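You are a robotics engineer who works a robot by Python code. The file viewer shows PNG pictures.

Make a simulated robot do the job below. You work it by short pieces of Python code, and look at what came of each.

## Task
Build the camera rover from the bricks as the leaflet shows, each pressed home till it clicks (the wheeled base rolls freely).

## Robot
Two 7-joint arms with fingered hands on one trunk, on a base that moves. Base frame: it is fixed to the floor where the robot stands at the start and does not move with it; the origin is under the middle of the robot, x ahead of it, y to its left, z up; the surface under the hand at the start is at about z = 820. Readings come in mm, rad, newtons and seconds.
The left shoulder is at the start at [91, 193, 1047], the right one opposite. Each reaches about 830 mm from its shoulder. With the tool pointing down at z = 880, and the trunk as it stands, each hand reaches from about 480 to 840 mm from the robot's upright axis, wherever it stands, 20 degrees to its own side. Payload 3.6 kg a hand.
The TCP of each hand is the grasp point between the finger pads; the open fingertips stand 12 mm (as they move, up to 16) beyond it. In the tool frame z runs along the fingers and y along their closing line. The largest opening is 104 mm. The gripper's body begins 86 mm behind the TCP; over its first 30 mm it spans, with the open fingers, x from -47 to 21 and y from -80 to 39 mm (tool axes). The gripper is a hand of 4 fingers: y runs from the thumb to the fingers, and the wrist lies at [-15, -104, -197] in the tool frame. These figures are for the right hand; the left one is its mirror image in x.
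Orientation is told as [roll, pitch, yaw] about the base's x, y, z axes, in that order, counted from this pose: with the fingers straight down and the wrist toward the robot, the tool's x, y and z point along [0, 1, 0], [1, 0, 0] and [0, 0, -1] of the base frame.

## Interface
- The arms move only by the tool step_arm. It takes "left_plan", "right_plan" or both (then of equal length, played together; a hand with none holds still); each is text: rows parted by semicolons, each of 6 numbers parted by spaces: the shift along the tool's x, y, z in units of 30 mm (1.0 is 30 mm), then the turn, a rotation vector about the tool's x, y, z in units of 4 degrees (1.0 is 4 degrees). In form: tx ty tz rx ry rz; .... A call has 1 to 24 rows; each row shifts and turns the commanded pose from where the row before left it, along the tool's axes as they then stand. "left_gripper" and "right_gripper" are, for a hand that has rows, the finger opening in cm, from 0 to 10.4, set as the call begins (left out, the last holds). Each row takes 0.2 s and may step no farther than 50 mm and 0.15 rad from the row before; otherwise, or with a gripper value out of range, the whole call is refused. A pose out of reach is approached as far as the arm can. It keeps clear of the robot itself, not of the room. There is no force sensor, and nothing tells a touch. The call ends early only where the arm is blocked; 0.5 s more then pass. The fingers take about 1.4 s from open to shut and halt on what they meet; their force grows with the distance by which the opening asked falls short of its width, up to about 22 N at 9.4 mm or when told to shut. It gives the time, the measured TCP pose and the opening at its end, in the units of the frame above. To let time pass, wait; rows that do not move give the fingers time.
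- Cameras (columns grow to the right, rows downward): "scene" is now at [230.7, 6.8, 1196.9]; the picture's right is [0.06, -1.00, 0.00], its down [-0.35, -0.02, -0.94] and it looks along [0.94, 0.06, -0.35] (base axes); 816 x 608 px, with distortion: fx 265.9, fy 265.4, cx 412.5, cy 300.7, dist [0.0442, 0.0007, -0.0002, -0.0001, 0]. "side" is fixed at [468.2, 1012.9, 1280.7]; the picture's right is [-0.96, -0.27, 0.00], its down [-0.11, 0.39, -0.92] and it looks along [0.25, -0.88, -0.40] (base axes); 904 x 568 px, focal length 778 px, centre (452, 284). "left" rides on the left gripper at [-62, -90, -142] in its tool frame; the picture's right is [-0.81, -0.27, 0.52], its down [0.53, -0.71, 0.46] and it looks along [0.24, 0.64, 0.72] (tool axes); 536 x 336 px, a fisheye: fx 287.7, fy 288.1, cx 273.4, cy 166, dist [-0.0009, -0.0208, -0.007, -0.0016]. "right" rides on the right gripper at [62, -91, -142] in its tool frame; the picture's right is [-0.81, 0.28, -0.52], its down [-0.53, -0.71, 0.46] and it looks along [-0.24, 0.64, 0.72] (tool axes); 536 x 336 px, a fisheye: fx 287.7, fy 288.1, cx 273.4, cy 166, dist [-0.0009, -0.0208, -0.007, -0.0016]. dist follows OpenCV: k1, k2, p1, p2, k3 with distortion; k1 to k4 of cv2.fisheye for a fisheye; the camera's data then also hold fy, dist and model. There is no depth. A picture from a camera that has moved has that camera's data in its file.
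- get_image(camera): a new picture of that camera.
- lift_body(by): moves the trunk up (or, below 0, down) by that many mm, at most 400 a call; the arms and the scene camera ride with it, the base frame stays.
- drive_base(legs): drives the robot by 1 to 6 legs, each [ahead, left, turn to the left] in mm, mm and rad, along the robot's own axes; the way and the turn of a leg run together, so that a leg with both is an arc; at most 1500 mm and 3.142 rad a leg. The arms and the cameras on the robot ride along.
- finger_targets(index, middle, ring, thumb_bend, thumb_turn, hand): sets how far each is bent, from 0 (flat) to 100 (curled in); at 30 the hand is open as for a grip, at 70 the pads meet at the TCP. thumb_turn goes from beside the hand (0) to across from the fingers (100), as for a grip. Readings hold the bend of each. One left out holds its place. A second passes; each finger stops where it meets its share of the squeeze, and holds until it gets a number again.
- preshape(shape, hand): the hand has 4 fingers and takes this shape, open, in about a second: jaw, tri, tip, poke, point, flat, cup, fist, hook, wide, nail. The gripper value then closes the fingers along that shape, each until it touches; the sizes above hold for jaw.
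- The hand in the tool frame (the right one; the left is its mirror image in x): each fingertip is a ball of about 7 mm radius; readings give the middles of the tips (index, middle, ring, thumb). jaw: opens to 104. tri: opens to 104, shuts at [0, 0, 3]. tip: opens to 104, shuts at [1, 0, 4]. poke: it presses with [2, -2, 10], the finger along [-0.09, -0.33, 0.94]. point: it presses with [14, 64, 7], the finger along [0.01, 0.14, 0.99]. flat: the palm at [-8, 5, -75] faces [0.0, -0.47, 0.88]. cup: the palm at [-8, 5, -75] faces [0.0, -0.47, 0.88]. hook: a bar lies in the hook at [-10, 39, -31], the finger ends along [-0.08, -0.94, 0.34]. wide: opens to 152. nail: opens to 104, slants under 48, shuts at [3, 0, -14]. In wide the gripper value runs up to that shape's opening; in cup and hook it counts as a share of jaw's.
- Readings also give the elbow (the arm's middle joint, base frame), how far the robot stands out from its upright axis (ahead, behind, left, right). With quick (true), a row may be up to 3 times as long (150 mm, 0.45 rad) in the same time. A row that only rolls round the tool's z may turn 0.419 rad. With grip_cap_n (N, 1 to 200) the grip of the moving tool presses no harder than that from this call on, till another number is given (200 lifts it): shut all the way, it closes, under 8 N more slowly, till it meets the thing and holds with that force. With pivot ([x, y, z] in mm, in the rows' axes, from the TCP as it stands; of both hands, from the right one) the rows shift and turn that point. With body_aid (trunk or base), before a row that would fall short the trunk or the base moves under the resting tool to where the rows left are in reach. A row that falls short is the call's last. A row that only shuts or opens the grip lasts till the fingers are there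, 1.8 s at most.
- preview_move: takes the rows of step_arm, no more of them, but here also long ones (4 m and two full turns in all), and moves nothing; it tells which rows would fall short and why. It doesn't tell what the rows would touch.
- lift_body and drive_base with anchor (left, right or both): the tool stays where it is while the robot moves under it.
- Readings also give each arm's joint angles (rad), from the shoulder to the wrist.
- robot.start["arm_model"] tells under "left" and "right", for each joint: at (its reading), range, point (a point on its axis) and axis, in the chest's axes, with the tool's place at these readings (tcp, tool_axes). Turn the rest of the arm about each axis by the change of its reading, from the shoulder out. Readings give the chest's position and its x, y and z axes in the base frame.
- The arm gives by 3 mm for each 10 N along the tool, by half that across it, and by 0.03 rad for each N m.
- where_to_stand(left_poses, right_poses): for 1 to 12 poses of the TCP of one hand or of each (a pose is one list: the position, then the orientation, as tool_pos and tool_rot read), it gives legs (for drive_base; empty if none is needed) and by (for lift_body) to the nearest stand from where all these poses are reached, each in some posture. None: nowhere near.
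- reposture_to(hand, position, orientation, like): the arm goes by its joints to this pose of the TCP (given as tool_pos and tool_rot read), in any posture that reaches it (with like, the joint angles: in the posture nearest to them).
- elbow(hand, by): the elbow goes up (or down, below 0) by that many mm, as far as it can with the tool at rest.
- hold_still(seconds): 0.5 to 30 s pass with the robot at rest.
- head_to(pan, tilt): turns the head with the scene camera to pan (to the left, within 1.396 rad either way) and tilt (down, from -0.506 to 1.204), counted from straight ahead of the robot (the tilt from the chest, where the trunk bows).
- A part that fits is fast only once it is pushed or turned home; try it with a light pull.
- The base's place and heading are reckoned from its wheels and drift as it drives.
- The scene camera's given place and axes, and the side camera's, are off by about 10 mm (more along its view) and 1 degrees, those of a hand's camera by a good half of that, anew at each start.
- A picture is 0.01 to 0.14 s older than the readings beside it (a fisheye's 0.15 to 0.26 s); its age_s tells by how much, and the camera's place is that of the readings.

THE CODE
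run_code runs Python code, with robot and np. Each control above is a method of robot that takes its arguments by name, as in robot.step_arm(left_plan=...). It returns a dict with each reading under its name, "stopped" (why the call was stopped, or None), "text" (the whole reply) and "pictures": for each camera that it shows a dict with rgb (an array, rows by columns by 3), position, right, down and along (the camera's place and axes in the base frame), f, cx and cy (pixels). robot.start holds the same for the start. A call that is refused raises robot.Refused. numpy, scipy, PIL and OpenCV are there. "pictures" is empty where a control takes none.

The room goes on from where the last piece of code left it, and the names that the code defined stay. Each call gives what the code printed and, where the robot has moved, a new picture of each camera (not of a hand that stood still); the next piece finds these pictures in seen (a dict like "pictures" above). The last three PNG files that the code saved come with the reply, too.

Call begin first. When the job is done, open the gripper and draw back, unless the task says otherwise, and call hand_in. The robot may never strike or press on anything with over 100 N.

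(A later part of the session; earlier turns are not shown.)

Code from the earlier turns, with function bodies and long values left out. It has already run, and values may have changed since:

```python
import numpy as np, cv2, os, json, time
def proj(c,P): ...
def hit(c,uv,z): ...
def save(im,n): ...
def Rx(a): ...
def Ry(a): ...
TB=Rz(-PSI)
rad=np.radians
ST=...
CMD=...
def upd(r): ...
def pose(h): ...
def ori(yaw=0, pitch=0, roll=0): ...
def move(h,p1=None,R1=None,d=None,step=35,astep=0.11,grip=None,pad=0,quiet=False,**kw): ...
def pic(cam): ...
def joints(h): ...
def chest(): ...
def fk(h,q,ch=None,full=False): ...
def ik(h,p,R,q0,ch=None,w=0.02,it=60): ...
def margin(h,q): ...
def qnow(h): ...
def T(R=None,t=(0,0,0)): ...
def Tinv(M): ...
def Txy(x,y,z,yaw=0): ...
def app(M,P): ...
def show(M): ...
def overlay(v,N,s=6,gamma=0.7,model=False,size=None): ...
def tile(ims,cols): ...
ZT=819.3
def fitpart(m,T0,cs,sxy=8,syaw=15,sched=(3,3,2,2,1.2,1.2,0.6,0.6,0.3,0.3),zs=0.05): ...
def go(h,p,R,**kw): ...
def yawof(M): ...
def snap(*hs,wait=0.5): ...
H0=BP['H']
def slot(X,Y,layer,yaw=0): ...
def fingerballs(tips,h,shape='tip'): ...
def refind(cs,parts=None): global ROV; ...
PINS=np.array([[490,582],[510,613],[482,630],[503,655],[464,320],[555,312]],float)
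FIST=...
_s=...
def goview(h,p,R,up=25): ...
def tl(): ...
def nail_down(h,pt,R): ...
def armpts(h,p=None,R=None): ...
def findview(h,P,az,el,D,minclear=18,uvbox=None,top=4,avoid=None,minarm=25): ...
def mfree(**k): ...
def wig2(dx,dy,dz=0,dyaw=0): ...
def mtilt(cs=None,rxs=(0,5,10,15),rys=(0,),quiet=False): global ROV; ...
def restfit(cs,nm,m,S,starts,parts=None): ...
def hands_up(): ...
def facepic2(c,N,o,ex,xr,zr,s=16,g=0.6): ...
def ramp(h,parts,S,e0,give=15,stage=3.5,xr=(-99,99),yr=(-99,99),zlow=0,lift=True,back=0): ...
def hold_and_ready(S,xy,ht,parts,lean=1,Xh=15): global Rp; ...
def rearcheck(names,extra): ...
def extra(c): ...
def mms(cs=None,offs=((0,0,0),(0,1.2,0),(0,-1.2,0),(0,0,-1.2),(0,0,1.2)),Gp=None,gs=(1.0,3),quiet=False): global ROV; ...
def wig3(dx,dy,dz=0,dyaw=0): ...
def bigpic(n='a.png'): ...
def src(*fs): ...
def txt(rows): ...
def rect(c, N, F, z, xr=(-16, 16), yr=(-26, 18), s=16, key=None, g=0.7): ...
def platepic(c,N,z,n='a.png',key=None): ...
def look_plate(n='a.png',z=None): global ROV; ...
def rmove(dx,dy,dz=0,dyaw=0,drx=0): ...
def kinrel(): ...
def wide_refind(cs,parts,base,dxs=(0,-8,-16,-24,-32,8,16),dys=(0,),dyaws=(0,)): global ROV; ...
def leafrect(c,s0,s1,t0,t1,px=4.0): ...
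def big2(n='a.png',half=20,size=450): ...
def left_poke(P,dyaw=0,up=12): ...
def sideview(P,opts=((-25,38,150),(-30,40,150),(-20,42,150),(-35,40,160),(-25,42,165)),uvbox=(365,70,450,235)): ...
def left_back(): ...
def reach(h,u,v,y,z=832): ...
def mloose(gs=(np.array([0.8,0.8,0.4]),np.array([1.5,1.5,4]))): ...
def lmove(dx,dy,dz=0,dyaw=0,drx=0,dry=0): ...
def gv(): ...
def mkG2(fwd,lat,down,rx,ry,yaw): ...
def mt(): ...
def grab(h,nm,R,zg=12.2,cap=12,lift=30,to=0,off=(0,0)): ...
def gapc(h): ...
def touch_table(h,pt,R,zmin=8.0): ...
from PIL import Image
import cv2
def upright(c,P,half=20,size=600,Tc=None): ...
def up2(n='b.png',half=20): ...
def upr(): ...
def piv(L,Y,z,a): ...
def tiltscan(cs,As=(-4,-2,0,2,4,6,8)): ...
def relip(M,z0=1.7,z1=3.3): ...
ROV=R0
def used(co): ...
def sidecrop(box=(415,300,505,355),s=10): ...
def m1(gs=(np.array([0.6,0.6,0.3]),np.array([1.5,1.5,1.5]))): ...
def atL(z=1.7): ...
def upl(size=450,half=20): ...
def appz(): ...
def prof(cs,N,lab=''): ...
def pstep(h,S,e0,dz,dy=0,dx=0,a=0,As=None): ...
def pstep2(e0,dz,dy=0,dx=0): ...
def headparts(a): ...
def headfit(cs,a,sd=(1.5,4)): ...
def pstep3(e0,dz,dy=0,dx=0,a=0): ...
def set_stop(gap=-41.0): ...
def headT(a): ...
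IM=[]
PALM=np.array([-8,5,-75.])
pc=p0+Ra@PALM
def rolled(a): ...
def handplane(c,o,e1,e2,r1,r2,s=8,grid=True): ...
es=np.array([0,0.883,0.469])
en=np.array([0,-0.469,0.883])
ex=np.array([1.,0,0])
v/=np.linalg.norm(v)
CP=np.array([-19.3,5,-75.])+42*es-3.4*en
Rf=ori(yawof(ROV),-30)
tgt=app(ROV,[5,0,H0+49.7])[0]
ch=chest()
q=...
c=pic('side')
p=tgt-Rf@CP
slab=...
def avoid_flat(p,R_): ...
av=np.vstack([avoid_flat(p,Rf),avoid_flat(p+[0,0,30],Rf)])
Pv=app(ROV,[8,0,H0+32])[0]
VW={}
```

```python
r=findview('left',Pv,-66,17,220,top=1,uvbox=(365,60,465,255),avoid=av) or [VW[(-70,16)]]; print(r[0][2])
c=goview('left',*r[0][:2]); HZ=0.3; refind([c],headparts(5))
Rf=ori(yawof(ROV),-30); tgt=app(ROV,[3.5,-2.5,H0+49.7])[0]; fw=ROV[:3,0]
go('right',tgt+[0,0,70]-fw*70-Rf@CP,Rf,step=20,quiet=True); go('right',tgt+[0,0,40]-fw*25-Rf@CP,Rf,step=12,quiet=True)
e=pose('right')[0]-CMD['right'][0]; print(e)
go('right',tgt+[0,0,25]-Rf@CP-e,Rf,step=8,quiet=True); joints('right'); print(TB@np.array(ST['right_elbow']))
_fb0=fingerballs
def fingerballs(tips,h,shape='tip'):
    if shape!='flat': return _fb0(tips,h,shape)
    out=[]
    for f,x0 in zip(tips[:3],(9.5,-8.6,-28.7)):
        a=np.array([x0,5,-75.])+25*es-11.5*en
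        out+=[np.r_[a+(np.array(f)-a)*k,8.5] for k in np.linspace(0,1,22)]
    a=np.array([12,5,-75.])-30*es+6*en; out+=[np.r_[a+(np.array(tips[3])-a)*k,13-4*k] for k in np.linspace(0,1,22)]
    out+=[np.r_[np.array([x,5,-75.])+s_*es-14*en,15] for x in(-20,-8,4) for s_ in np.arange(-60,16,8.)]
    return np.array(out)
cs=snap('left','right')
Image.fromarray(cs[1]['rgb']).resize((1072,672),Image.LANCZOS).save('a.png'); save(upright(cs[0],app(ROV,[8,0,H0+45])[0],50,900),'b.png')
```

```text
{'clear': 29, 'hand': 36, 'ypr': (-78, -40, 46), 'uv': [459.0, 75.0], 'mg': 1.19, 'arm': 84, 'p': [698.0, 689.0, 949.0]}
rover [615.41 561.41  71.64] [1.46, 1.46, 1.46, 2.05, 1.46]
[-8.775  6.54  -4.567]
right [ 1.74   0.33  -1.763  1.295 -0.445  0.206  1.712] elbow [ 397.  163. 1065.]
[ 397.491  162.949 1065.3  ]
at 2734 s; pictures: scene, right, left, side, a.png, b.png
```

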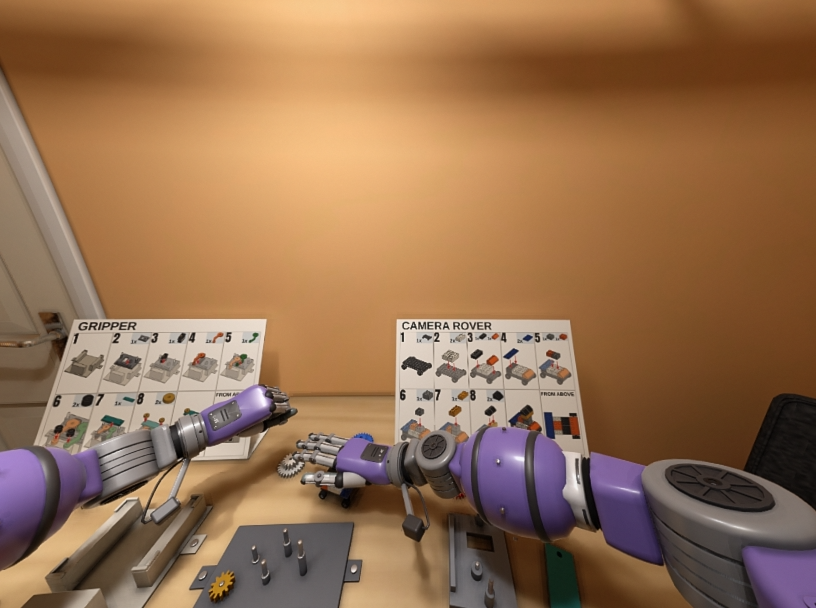

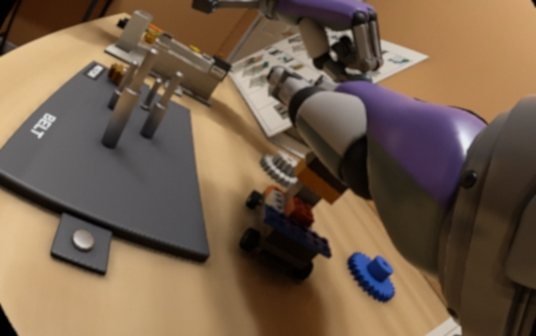

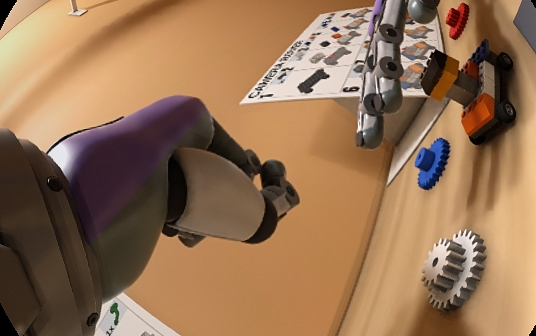

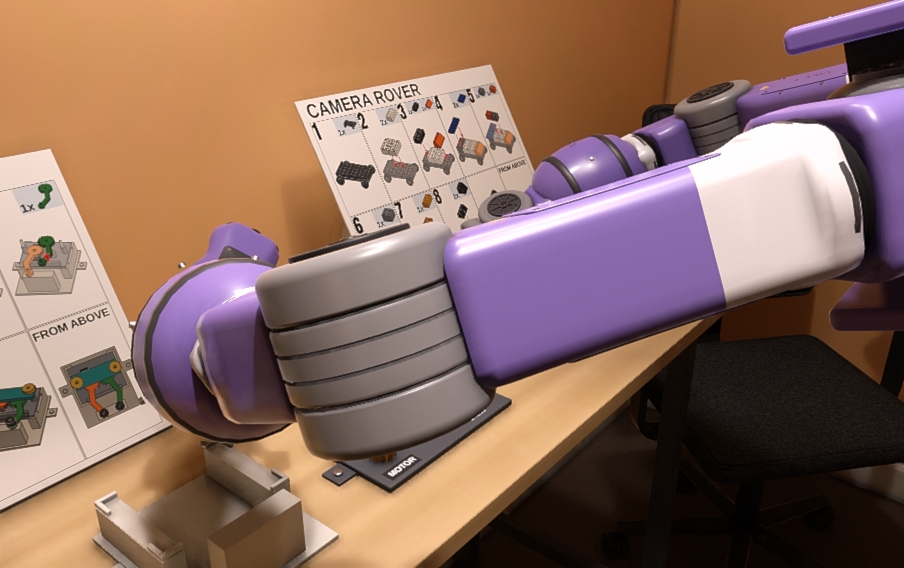

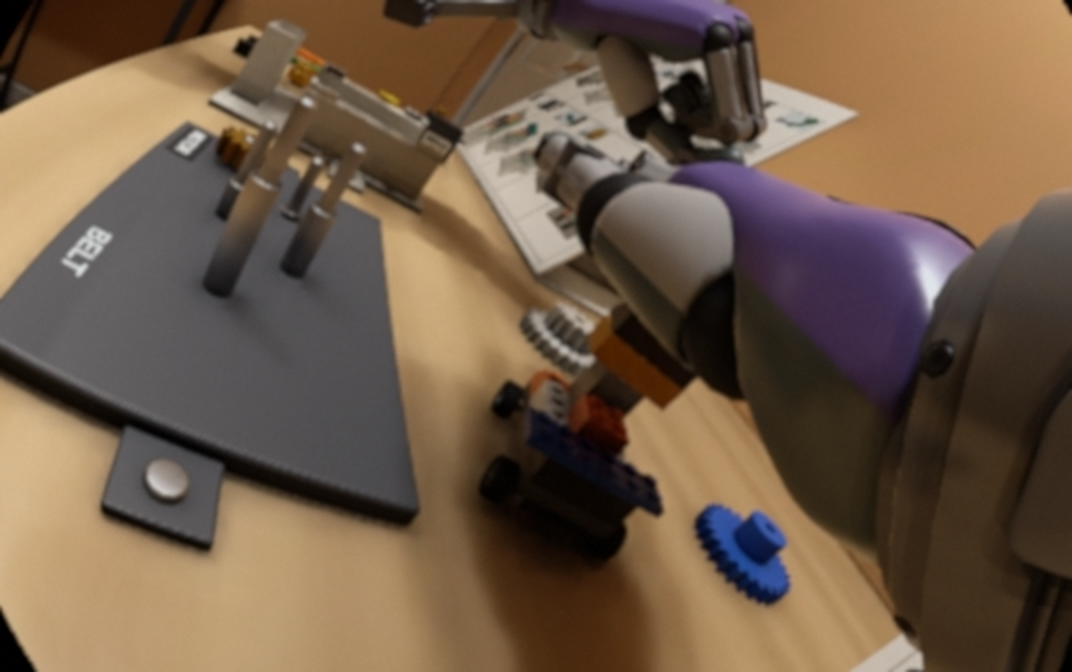

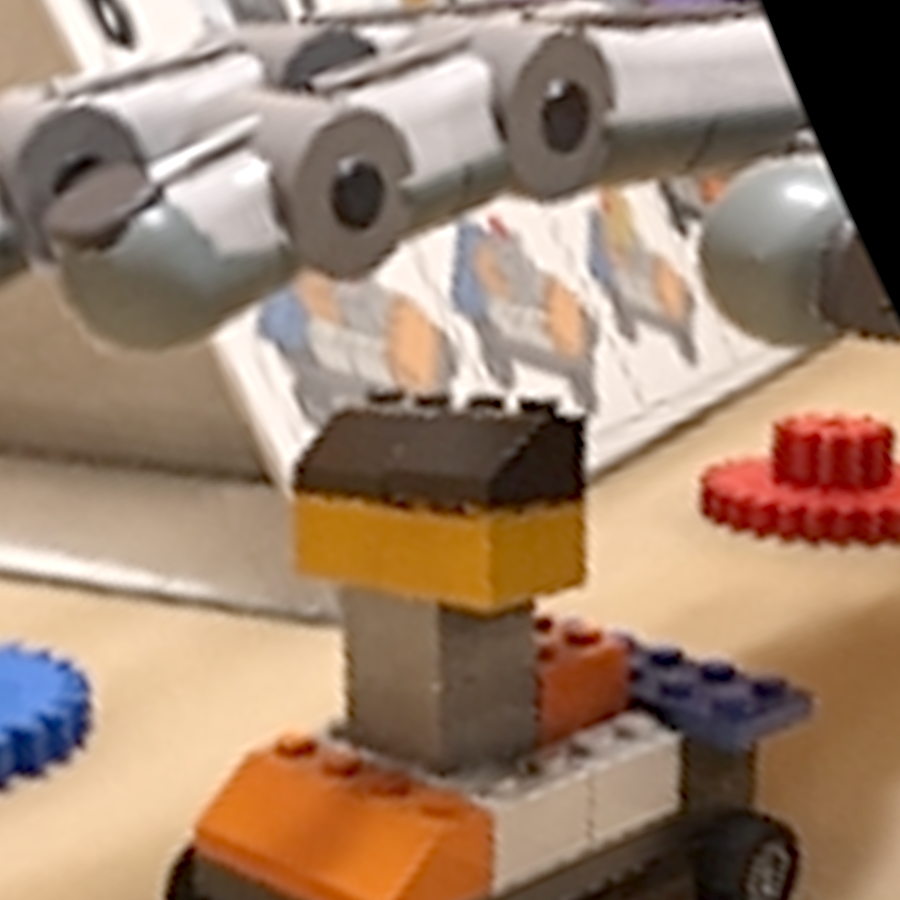

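```python
def flatm(a,pics=True):
    global ROV
    cs=snap('left','right'); N,vs,cost=fitpart(headparts(a),ROV,cs,sxy=5,syaw=6,sched=(3,2,2,1.2,0.6)); r_=show(N['o']['T']); ROV=Txy(r_[0],r_[1],ZT,r_[5])
    Hh=Tinv(N['o']['T']@slot(8,0,4))@N['right']['T']; t=app(Hh,CP)[0]; ori_=show(Hh@T(ori(0,-30).T))[3:]
    e=ROV[:3,:3].T@(pose('right')[0]+pose('right')[1]@CP-CMD['right'][0]-CMD['right'][1]@CP)
    N2,vs2,hd=headfit(cs,a if a else 0.01)
    print('  cp',t.round(1),'ori',ori_.round(1),'e',e.round(1),'rov',r_[[0,1,5]],'head',hd.round(1),'tips',[round(float((np.array(f)-PALM)@en),1) for f in ST['right_fingertips'][:3]])
    FM.update(cs=cs,N=N,vs=vs); IM.append(upright(cs[0],app(ROV,[8,0,H0+32])[0],36,400)); return t,e,hd,ori_
FM={}; IM=[]
t,e,hd,o=flatm(5)
save(tile([overlay(v,FM['N'],size=500,gamma=0.6) for v in FM['vs']],2),'a.png')
move('right',d=ROV[:3,:3]@(np.array([-4.5,-2.8,11.3+2+8])-t),step=4,quiet=True)
t,e,hd,o=flatm(5); save(upright(FM['cs'][0],app(ROV,[8,0,H0+45])[0],40,800),'b.png')
```

```text
cp [-5.4 -4.5 37.6] ori [ 0.3 -0.2  0.7] e [ 5.6  8.9 -4.1] rov [615.51 563.03  71.05] head [-1.9 -3.1  1.2  4.7 -1.9 -0.3] tips [1.6, 2.4, 1.3]
  cp [-3.9 -3.3 20.2] ori [ 0.3 -0.2  0.8] e [ 4.5  8.9 -4.8] rov [615.17 562.13  70.93] head [-1.2 -2.7  1.3  4.2 -2.1  0.7] tips [1.6, 2.4, 1.3]
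at 2736 s; pictures: scene, right, side, a.png, b.png
```

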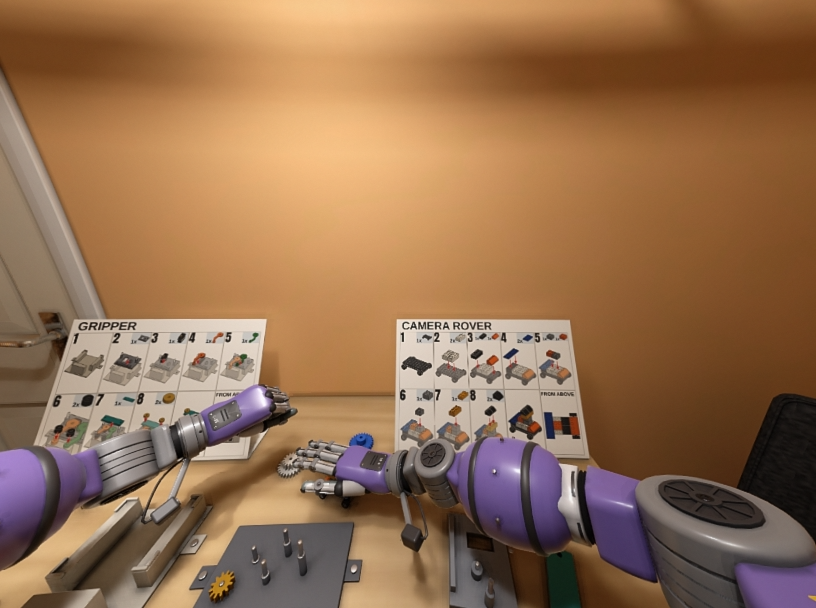

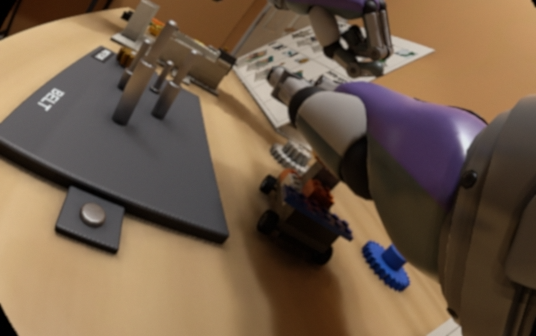

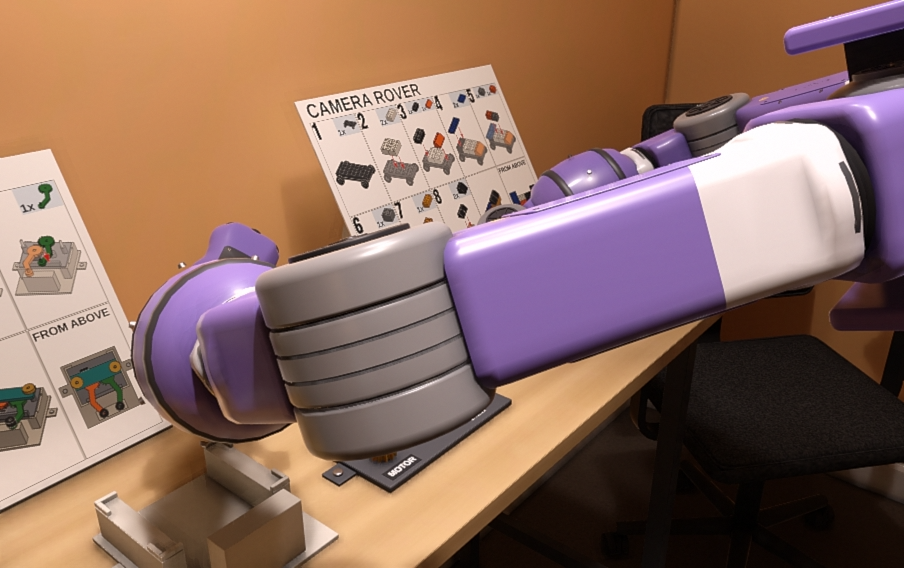

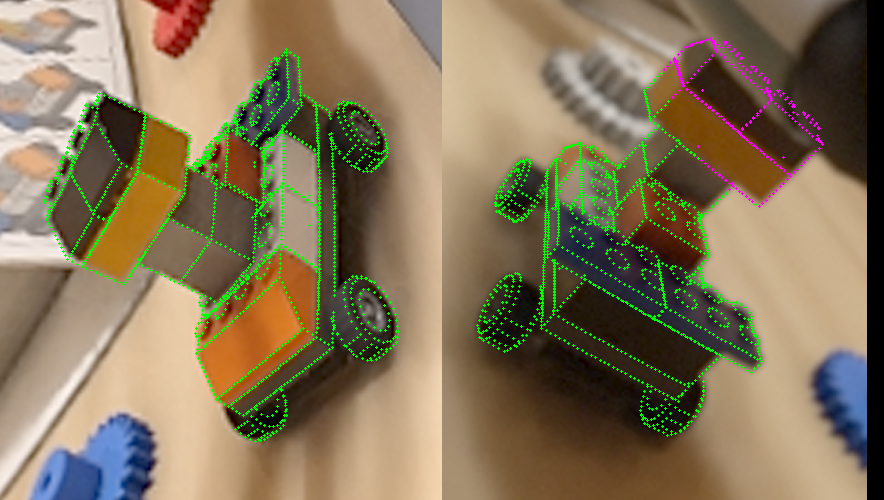

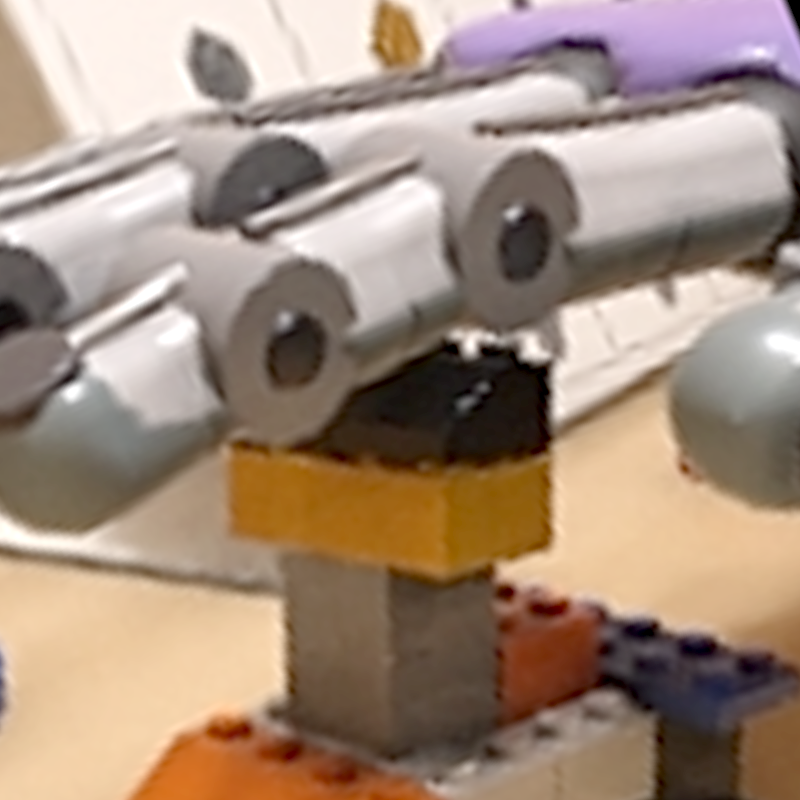

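```python
IM=[]
def fstep(dz,dy=0,dx=0,a=0):
    move('right',d=ROV[:3,:3]@[dx,dy,-dz],step=1.5,quiet=True); return flatm(a)
t,e,hd,o=fstep(4.5,0.3,a=5)
for k in range(3):
    t,e,hd,o=fstep(2.0,0.3,a=hd[3])
    if e[2]>-2.3: break
save(tile(IM,3),'b.png')
```

```text
cp [-4.1 -2.7 15.2] ori [ 0.2 -0.2  1. ] e [ 5.3  9.9 -5.1] rov [615.16 562.65  70.77] head [-0.8 -2.6  1.1  4.8 -1.9  2. ] tips [1.6, 2.4, 1.3]
  cp [-5.1 -3.2 14.1] ori [ 0.2 -0.2  1. ] e [ 3.2  7.5 -4.9] rov [615.83 561.79  70.78] head [-0.8 -2.4  1.2  4.6 -1.9  1.5] tips [1.6, 2.4, 1.3]
  cp [-5.6 -3.4 12.6] ori [ 0.3 -0.2  0.9] e [ 3.4  7.9 -3.5] rov [615.56 562.32  70.79] head [-0.6 -2.3  1.   5.3 -2.2  2.1] tips [1.6, 2.4, 1.3]
  cp [-4.9 -3.3 10.6] ori [ 0.3 -0.2  1. ] e [ 1.7  7.9 -2.5] rov [614.92 560.66  70.76] head [-0.5 -2.6  0.8  6.  -2.7  3.8] tips [1.6, 2.4, 0.6]
at 2742 s; pictures: scene, right, side, b.png
```

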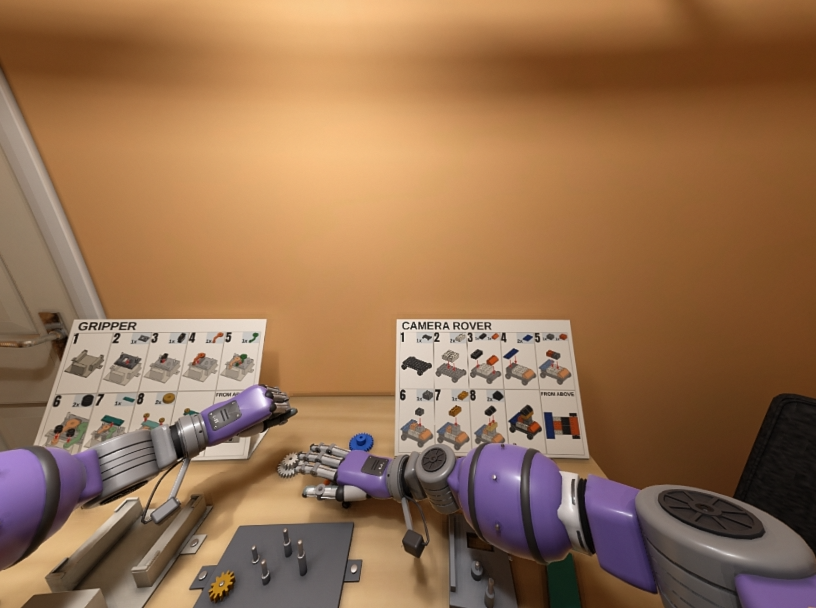

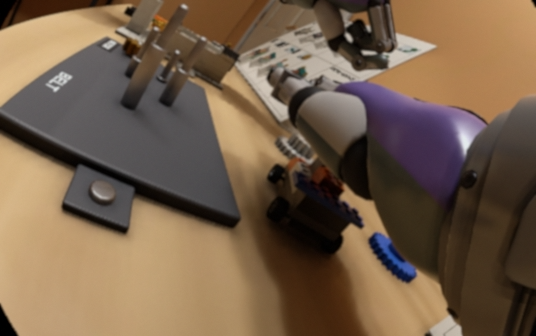

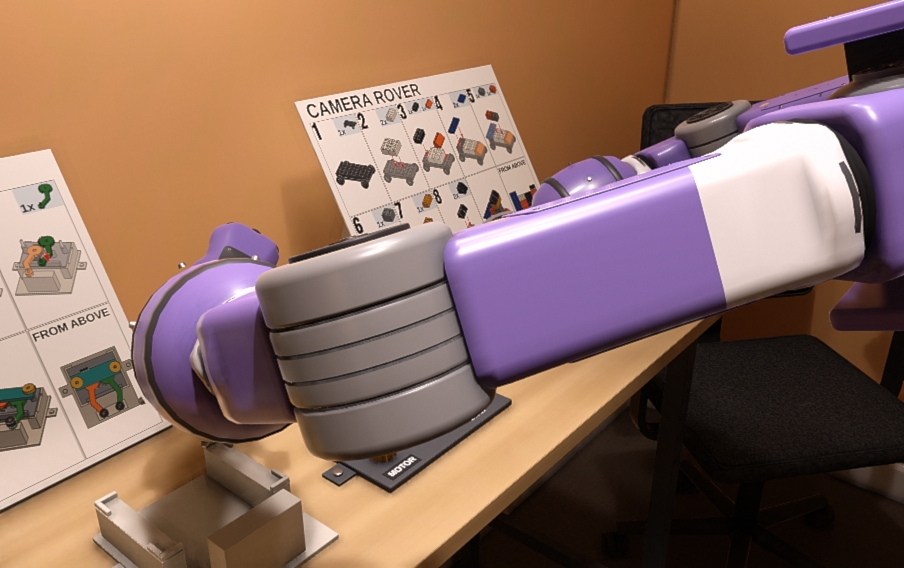

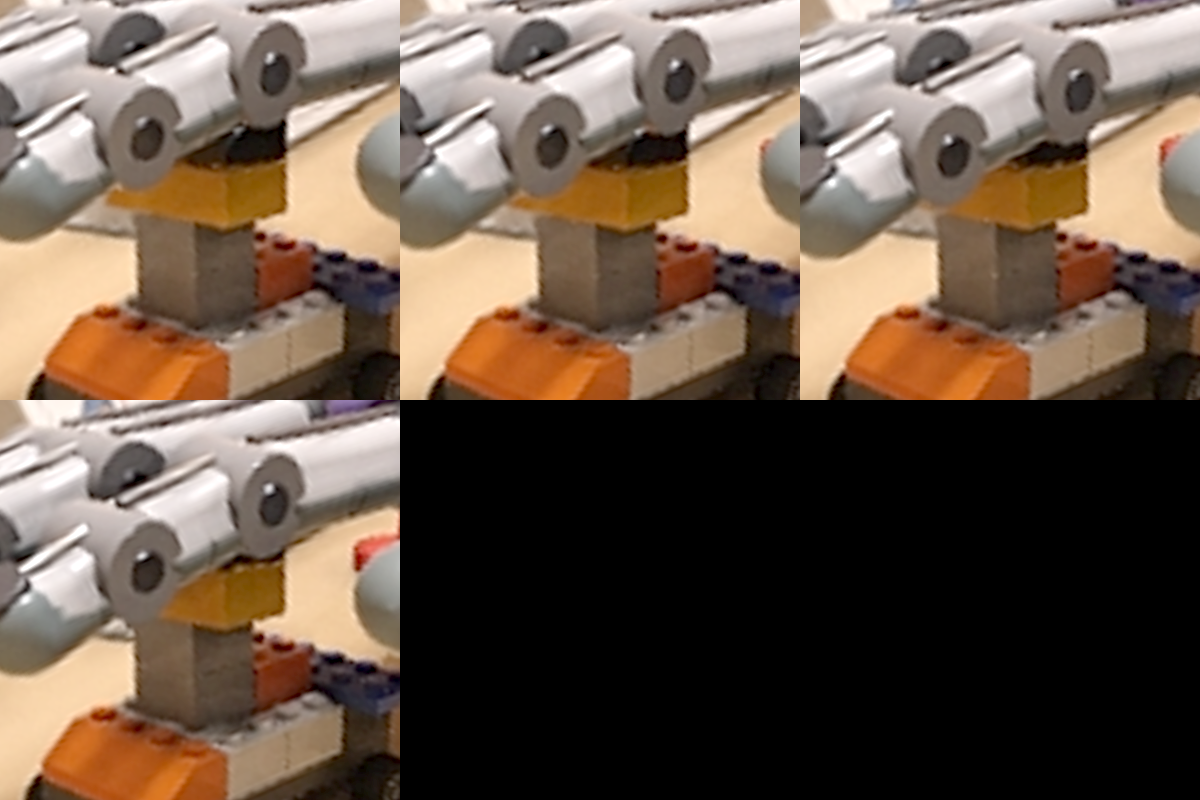

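```python
IM=[]
for dz,dy in ((2.0,1.0),(2.0,1.0),(2.0,0.8)):
    t,e,hd,o=fstep(dz,dy,a=min(hd[3],5))
    if hd[3]>8 or hd[3]<1.5 or not -10<t[0]<2: break
save(tile(IM,3),'b.png')
```

```text
cp [-3.8 -2.3 10. ] ori [ 0.3 -0.4  1. ] e [ 2.5  7.5 -2.1] rov [614.9  560.03  70.67] head [-0.4 -2.4  0.3  7.  -2.9  4.6] tips [1.6, 0.9, 0.7]
  cp [-3.8 -1.4  8.8] ori [ 0.3 -0.3  1. ] e [ 2.3  7.5 -0.5] rov [614.78 559.64  70.64] head [-0.7 -1.8  0.1  6.8 -2.5  0.4] tips [1.6, 2.0, 2.1]
  cp [-2.9 -0.4  7.2] ori [-0.2 -0.6  1. ] e [2.7 5.4 1.8] rov [614.52 557.94  70.64] head [-0.  -2.4  0.9  5.5  0.3 -3. ] tips [1.6, 3.2, 3.4]
at 2747 s; pictures: scene, right, side, b.png
```

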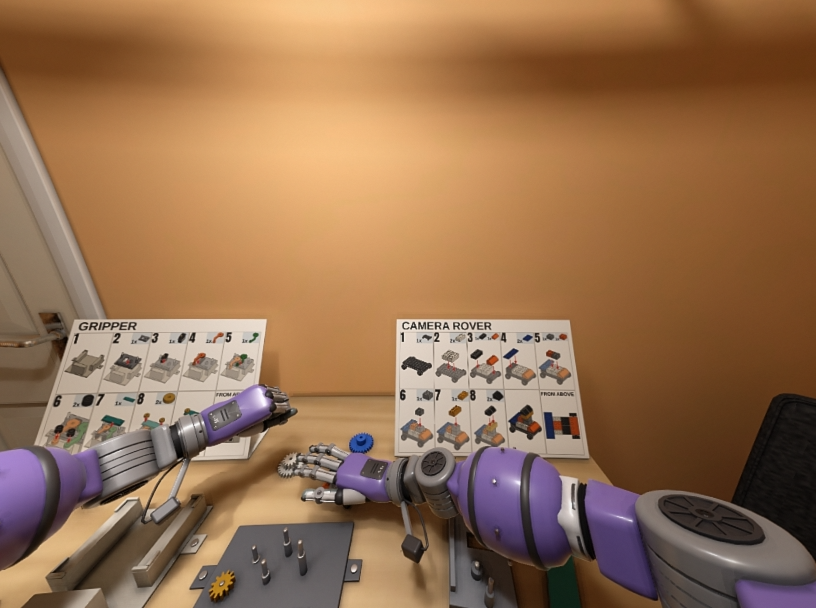

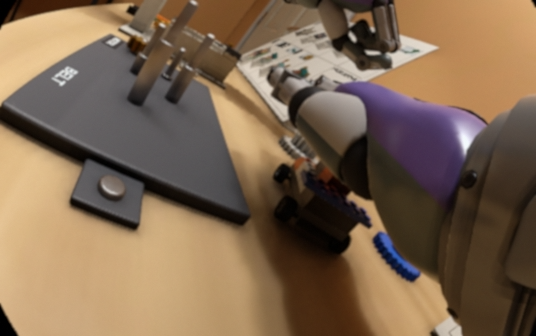

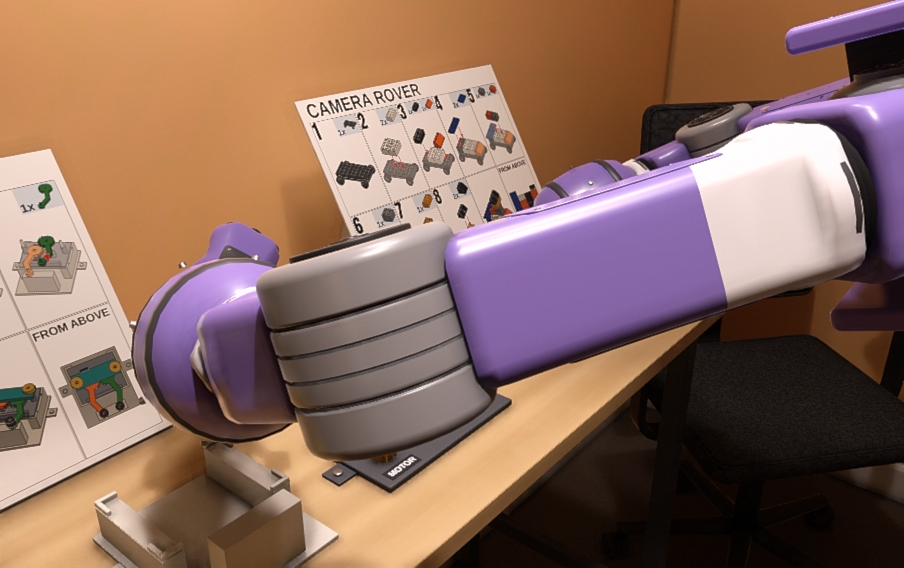

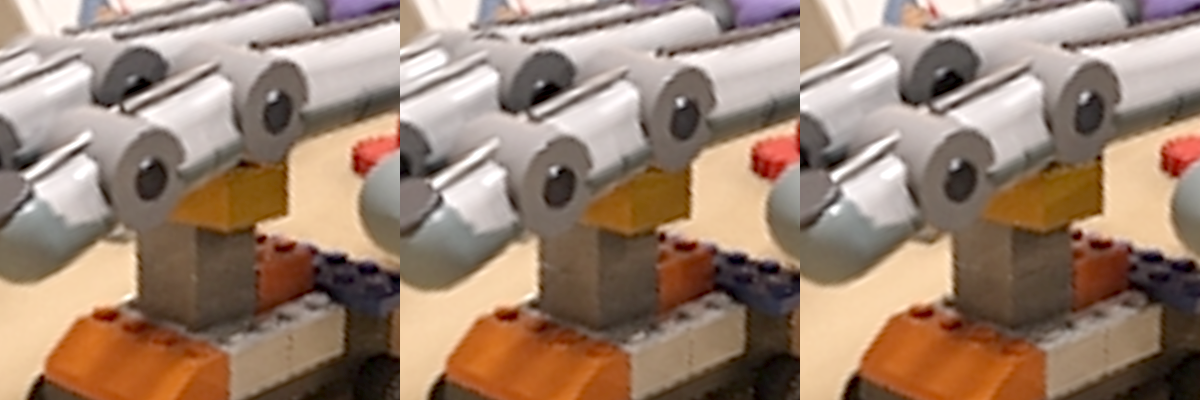

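```python
IM=[]
for dz in (2.5,2.5):
    t,e,hd,o=fstep(dz,0,a=3)
    if hd[3]>9 or not -10<t[0]<3: break
save(tile(IM,3),'b.png'); save(upright(FM['cs'][0],app(ROV,[8,0,H0+32])[0],30,800),'a.png')
```

```text
cp [-0.2  0.1  8.9] ori [-0.2 -0.6  1. ] e [3.2 7.6 3.4] rov [613.18 556.86  70.64] head [-0.8 -0.7 -0.1  2.5 -2.8  3. ] tips [1.6, 6.0, 3.0]
  cp [ 0.8 -0.1  7.1] ori [-0.3 -0.7  0.9] e [2.6 6.6 4.8] rov [613.21 555.43  70.7 ] head [-0.1 -1.  -0.  -0.2  3.2 -0.2] tips [1.6, 0.3, 1.8]
at 2751 s; pictures: scene, side, b.png, a.png
```

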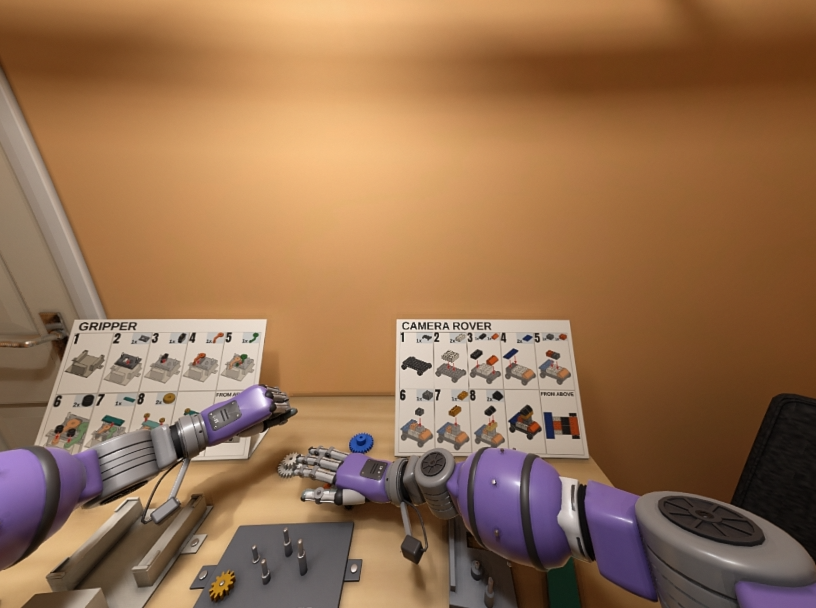

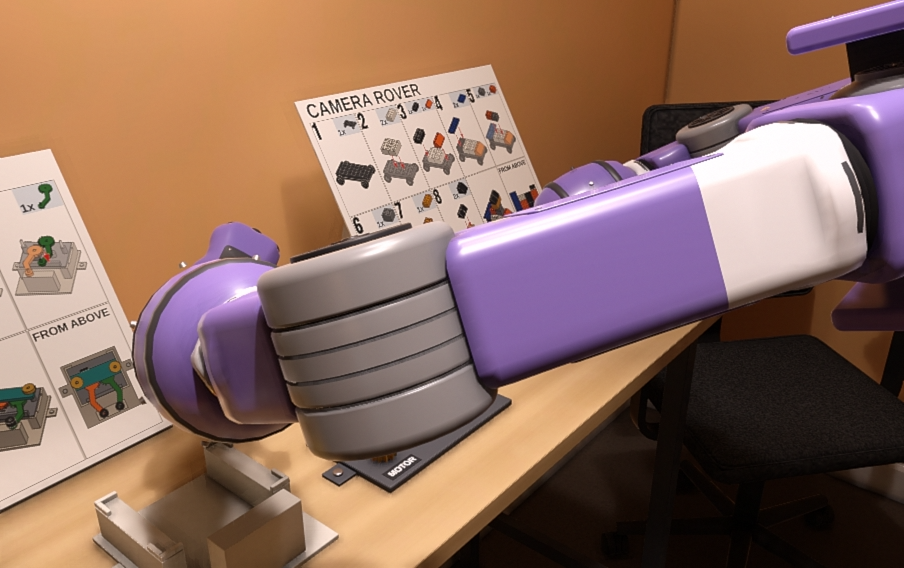

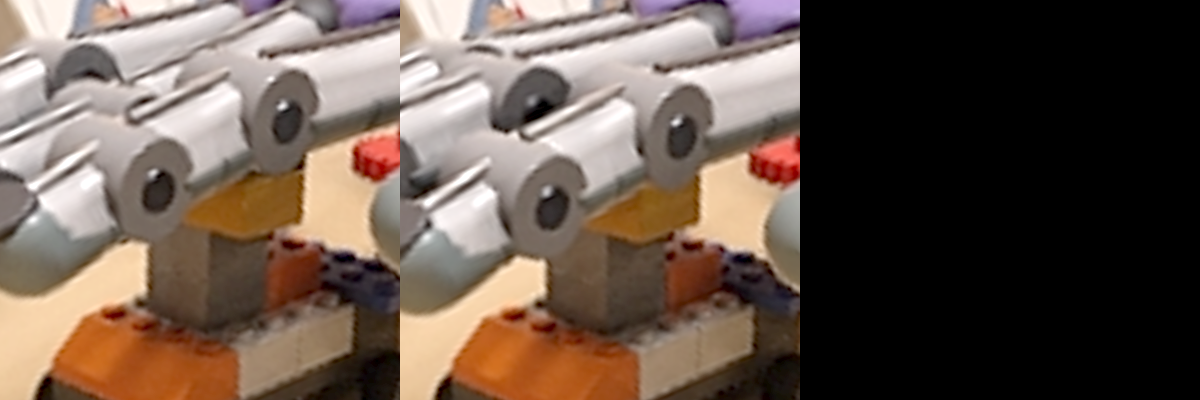

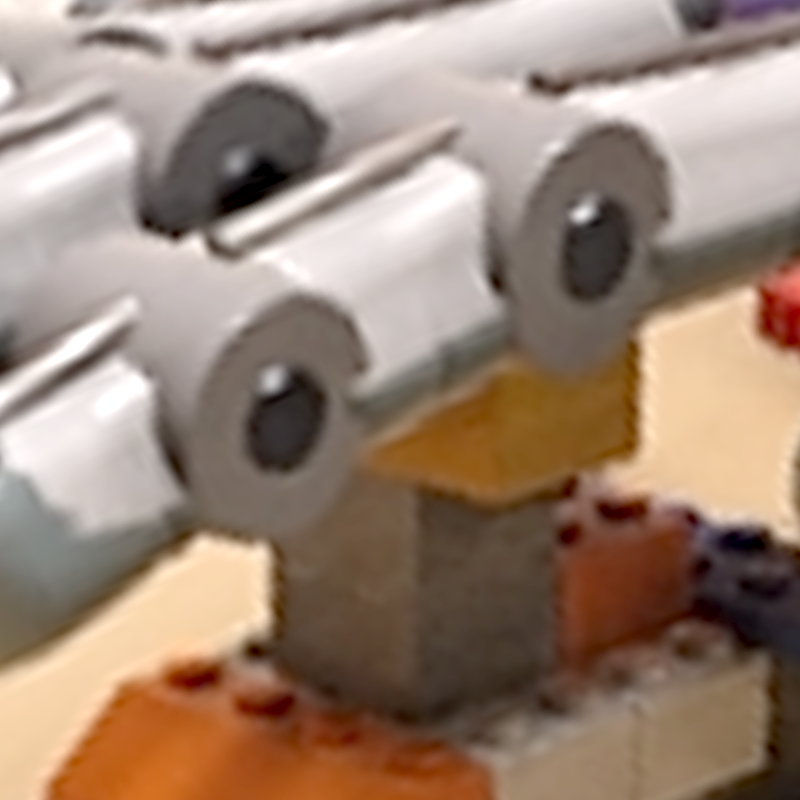

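```python
IM=[]
def frot(dz,dpitch=0,droll=0,dy=0,dx=0,step=1.5):
    A_=ROV[:3,:3]; dR=A_@Ry(rad(dpitch))@Rx(rad(droll))@A_.T; p_,R_=CMD['right']; cp=p_+R_@CP+A_@[dx,dy,-dz]
    move('right',cp-dR@R_@CP,dR@R_,step=step,quiet=True)
frot(4.0,dpitch=-1.0); t,e,hd,o=flatm(0)
if t[0]<5 and abs(hd[3])<5:
    frot(4.0); t,e,hd,o=flatm(0)
save(tile(IM,3),'b.png'); print(ST['right_fingertips'],ST['right_bend'])
```

```text
cp [3.4 1.  8.4] ori [-1.2 -1.8  1.2] e [ 2.3 10.   9.3] rov [610.9  553.54  70.62] head [-0.2  0.4 -0.4 -4.9 -6.1 -2.3] tips [1.6, 2.5, 1.6]
  cp [ 2.5 -0.   6.5] ori [-0.8 -1.9  1.1] e [ 3.   8.8 10.5] rov [611.51 555.5   70.78] head [-0.2  0.5 -0.5 -3.6 -6.  -1.6] tips [1.6, 2.0, -1.4]
[[12.3, 95.4, -25.2], [-11.2, 106.0, -19.1], [-33.2, 99.1, -26.6], [40.3, 57.0, -46.6]] [0.0, 0.0, 0.0, 70.0, 0.0]
at 2755 s; pictures: scene, side, b.png
```

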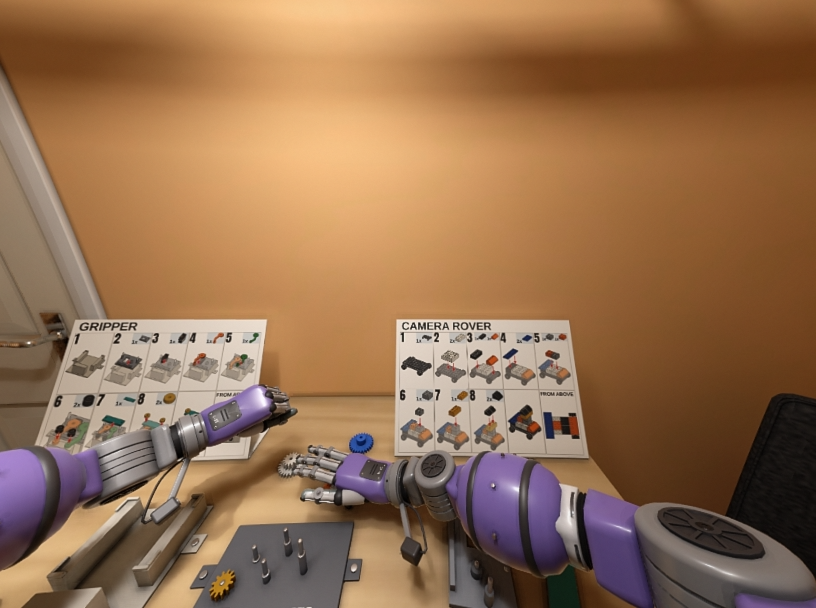

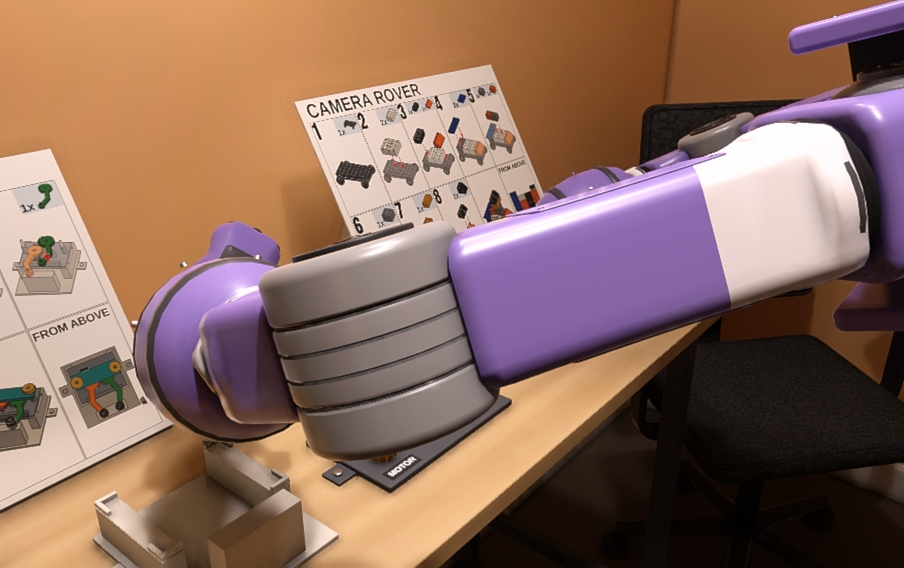

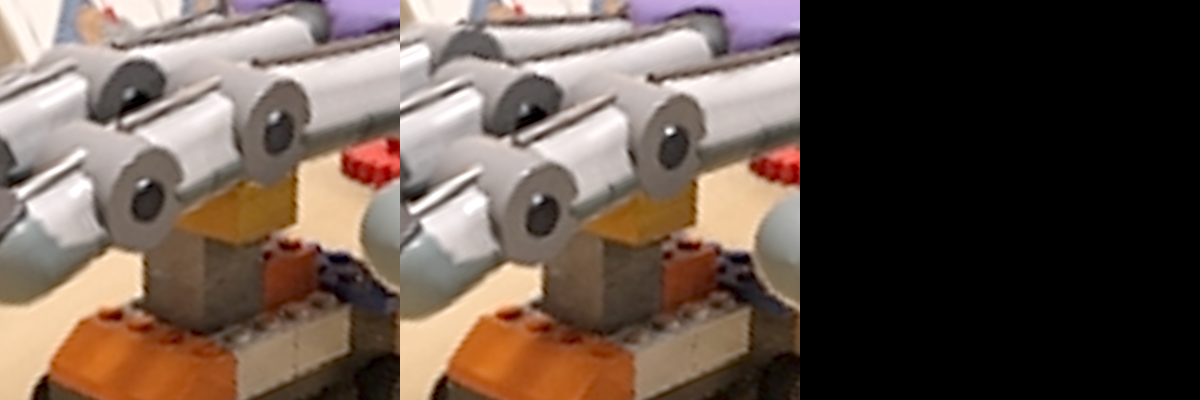

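```python
IM=[]
frot(-8.0,step=2); t,e,hd,o=flatm(0)
frot(-7.0,step=2); t,e,hd,o=flatm(0)
frot(-8.0,step=2); frot(-25,step=5); t,e,hd,o=flatm(0)
save(tile(IM,3),'b.png'); save(upright(FM['cs'][0],app(ROV,[-4,0,H0+22])[0],42,900),'a.png'); save(upright(FM['cs'][1],app(ROV,[-14,0,H0+18])[0],42,900),'c.png')
```

```text
cp [1.9 0.6 6.3] ori [-0.6 -1.6  1.2] e [4.4 8.5 2.6] rov [612.11 555.8   70.82] head [ 2.2 -2.2 -0.6 -5.  -3.6 -1.8] tips [1.6, -1.6, 3.7]
  cp [2.6 0.3 7.8] ori [-0.2 -1.4  1.1] e [ 3.6  9.1 -1.6] rov [611.99 554.75  70.7 ] head [-0.2  0.4 -0.5 -3.9 -6.1 -3.8] tips [1.6, 2.1, 1.9]
  cp [ 4.6 -0.5 40.1] ori [ 0.2 -1.2  0.9] e [ 5.6  8.  -2.8] rov [612.26 553.86  70.89] head [ 0.3  0.1  0.8 -0.2  0.7 -0.6] tips [1.6, 1.1, -0.9]
at 2763 s; pictures: scene, right, side, b.png, a.png, c.png
```

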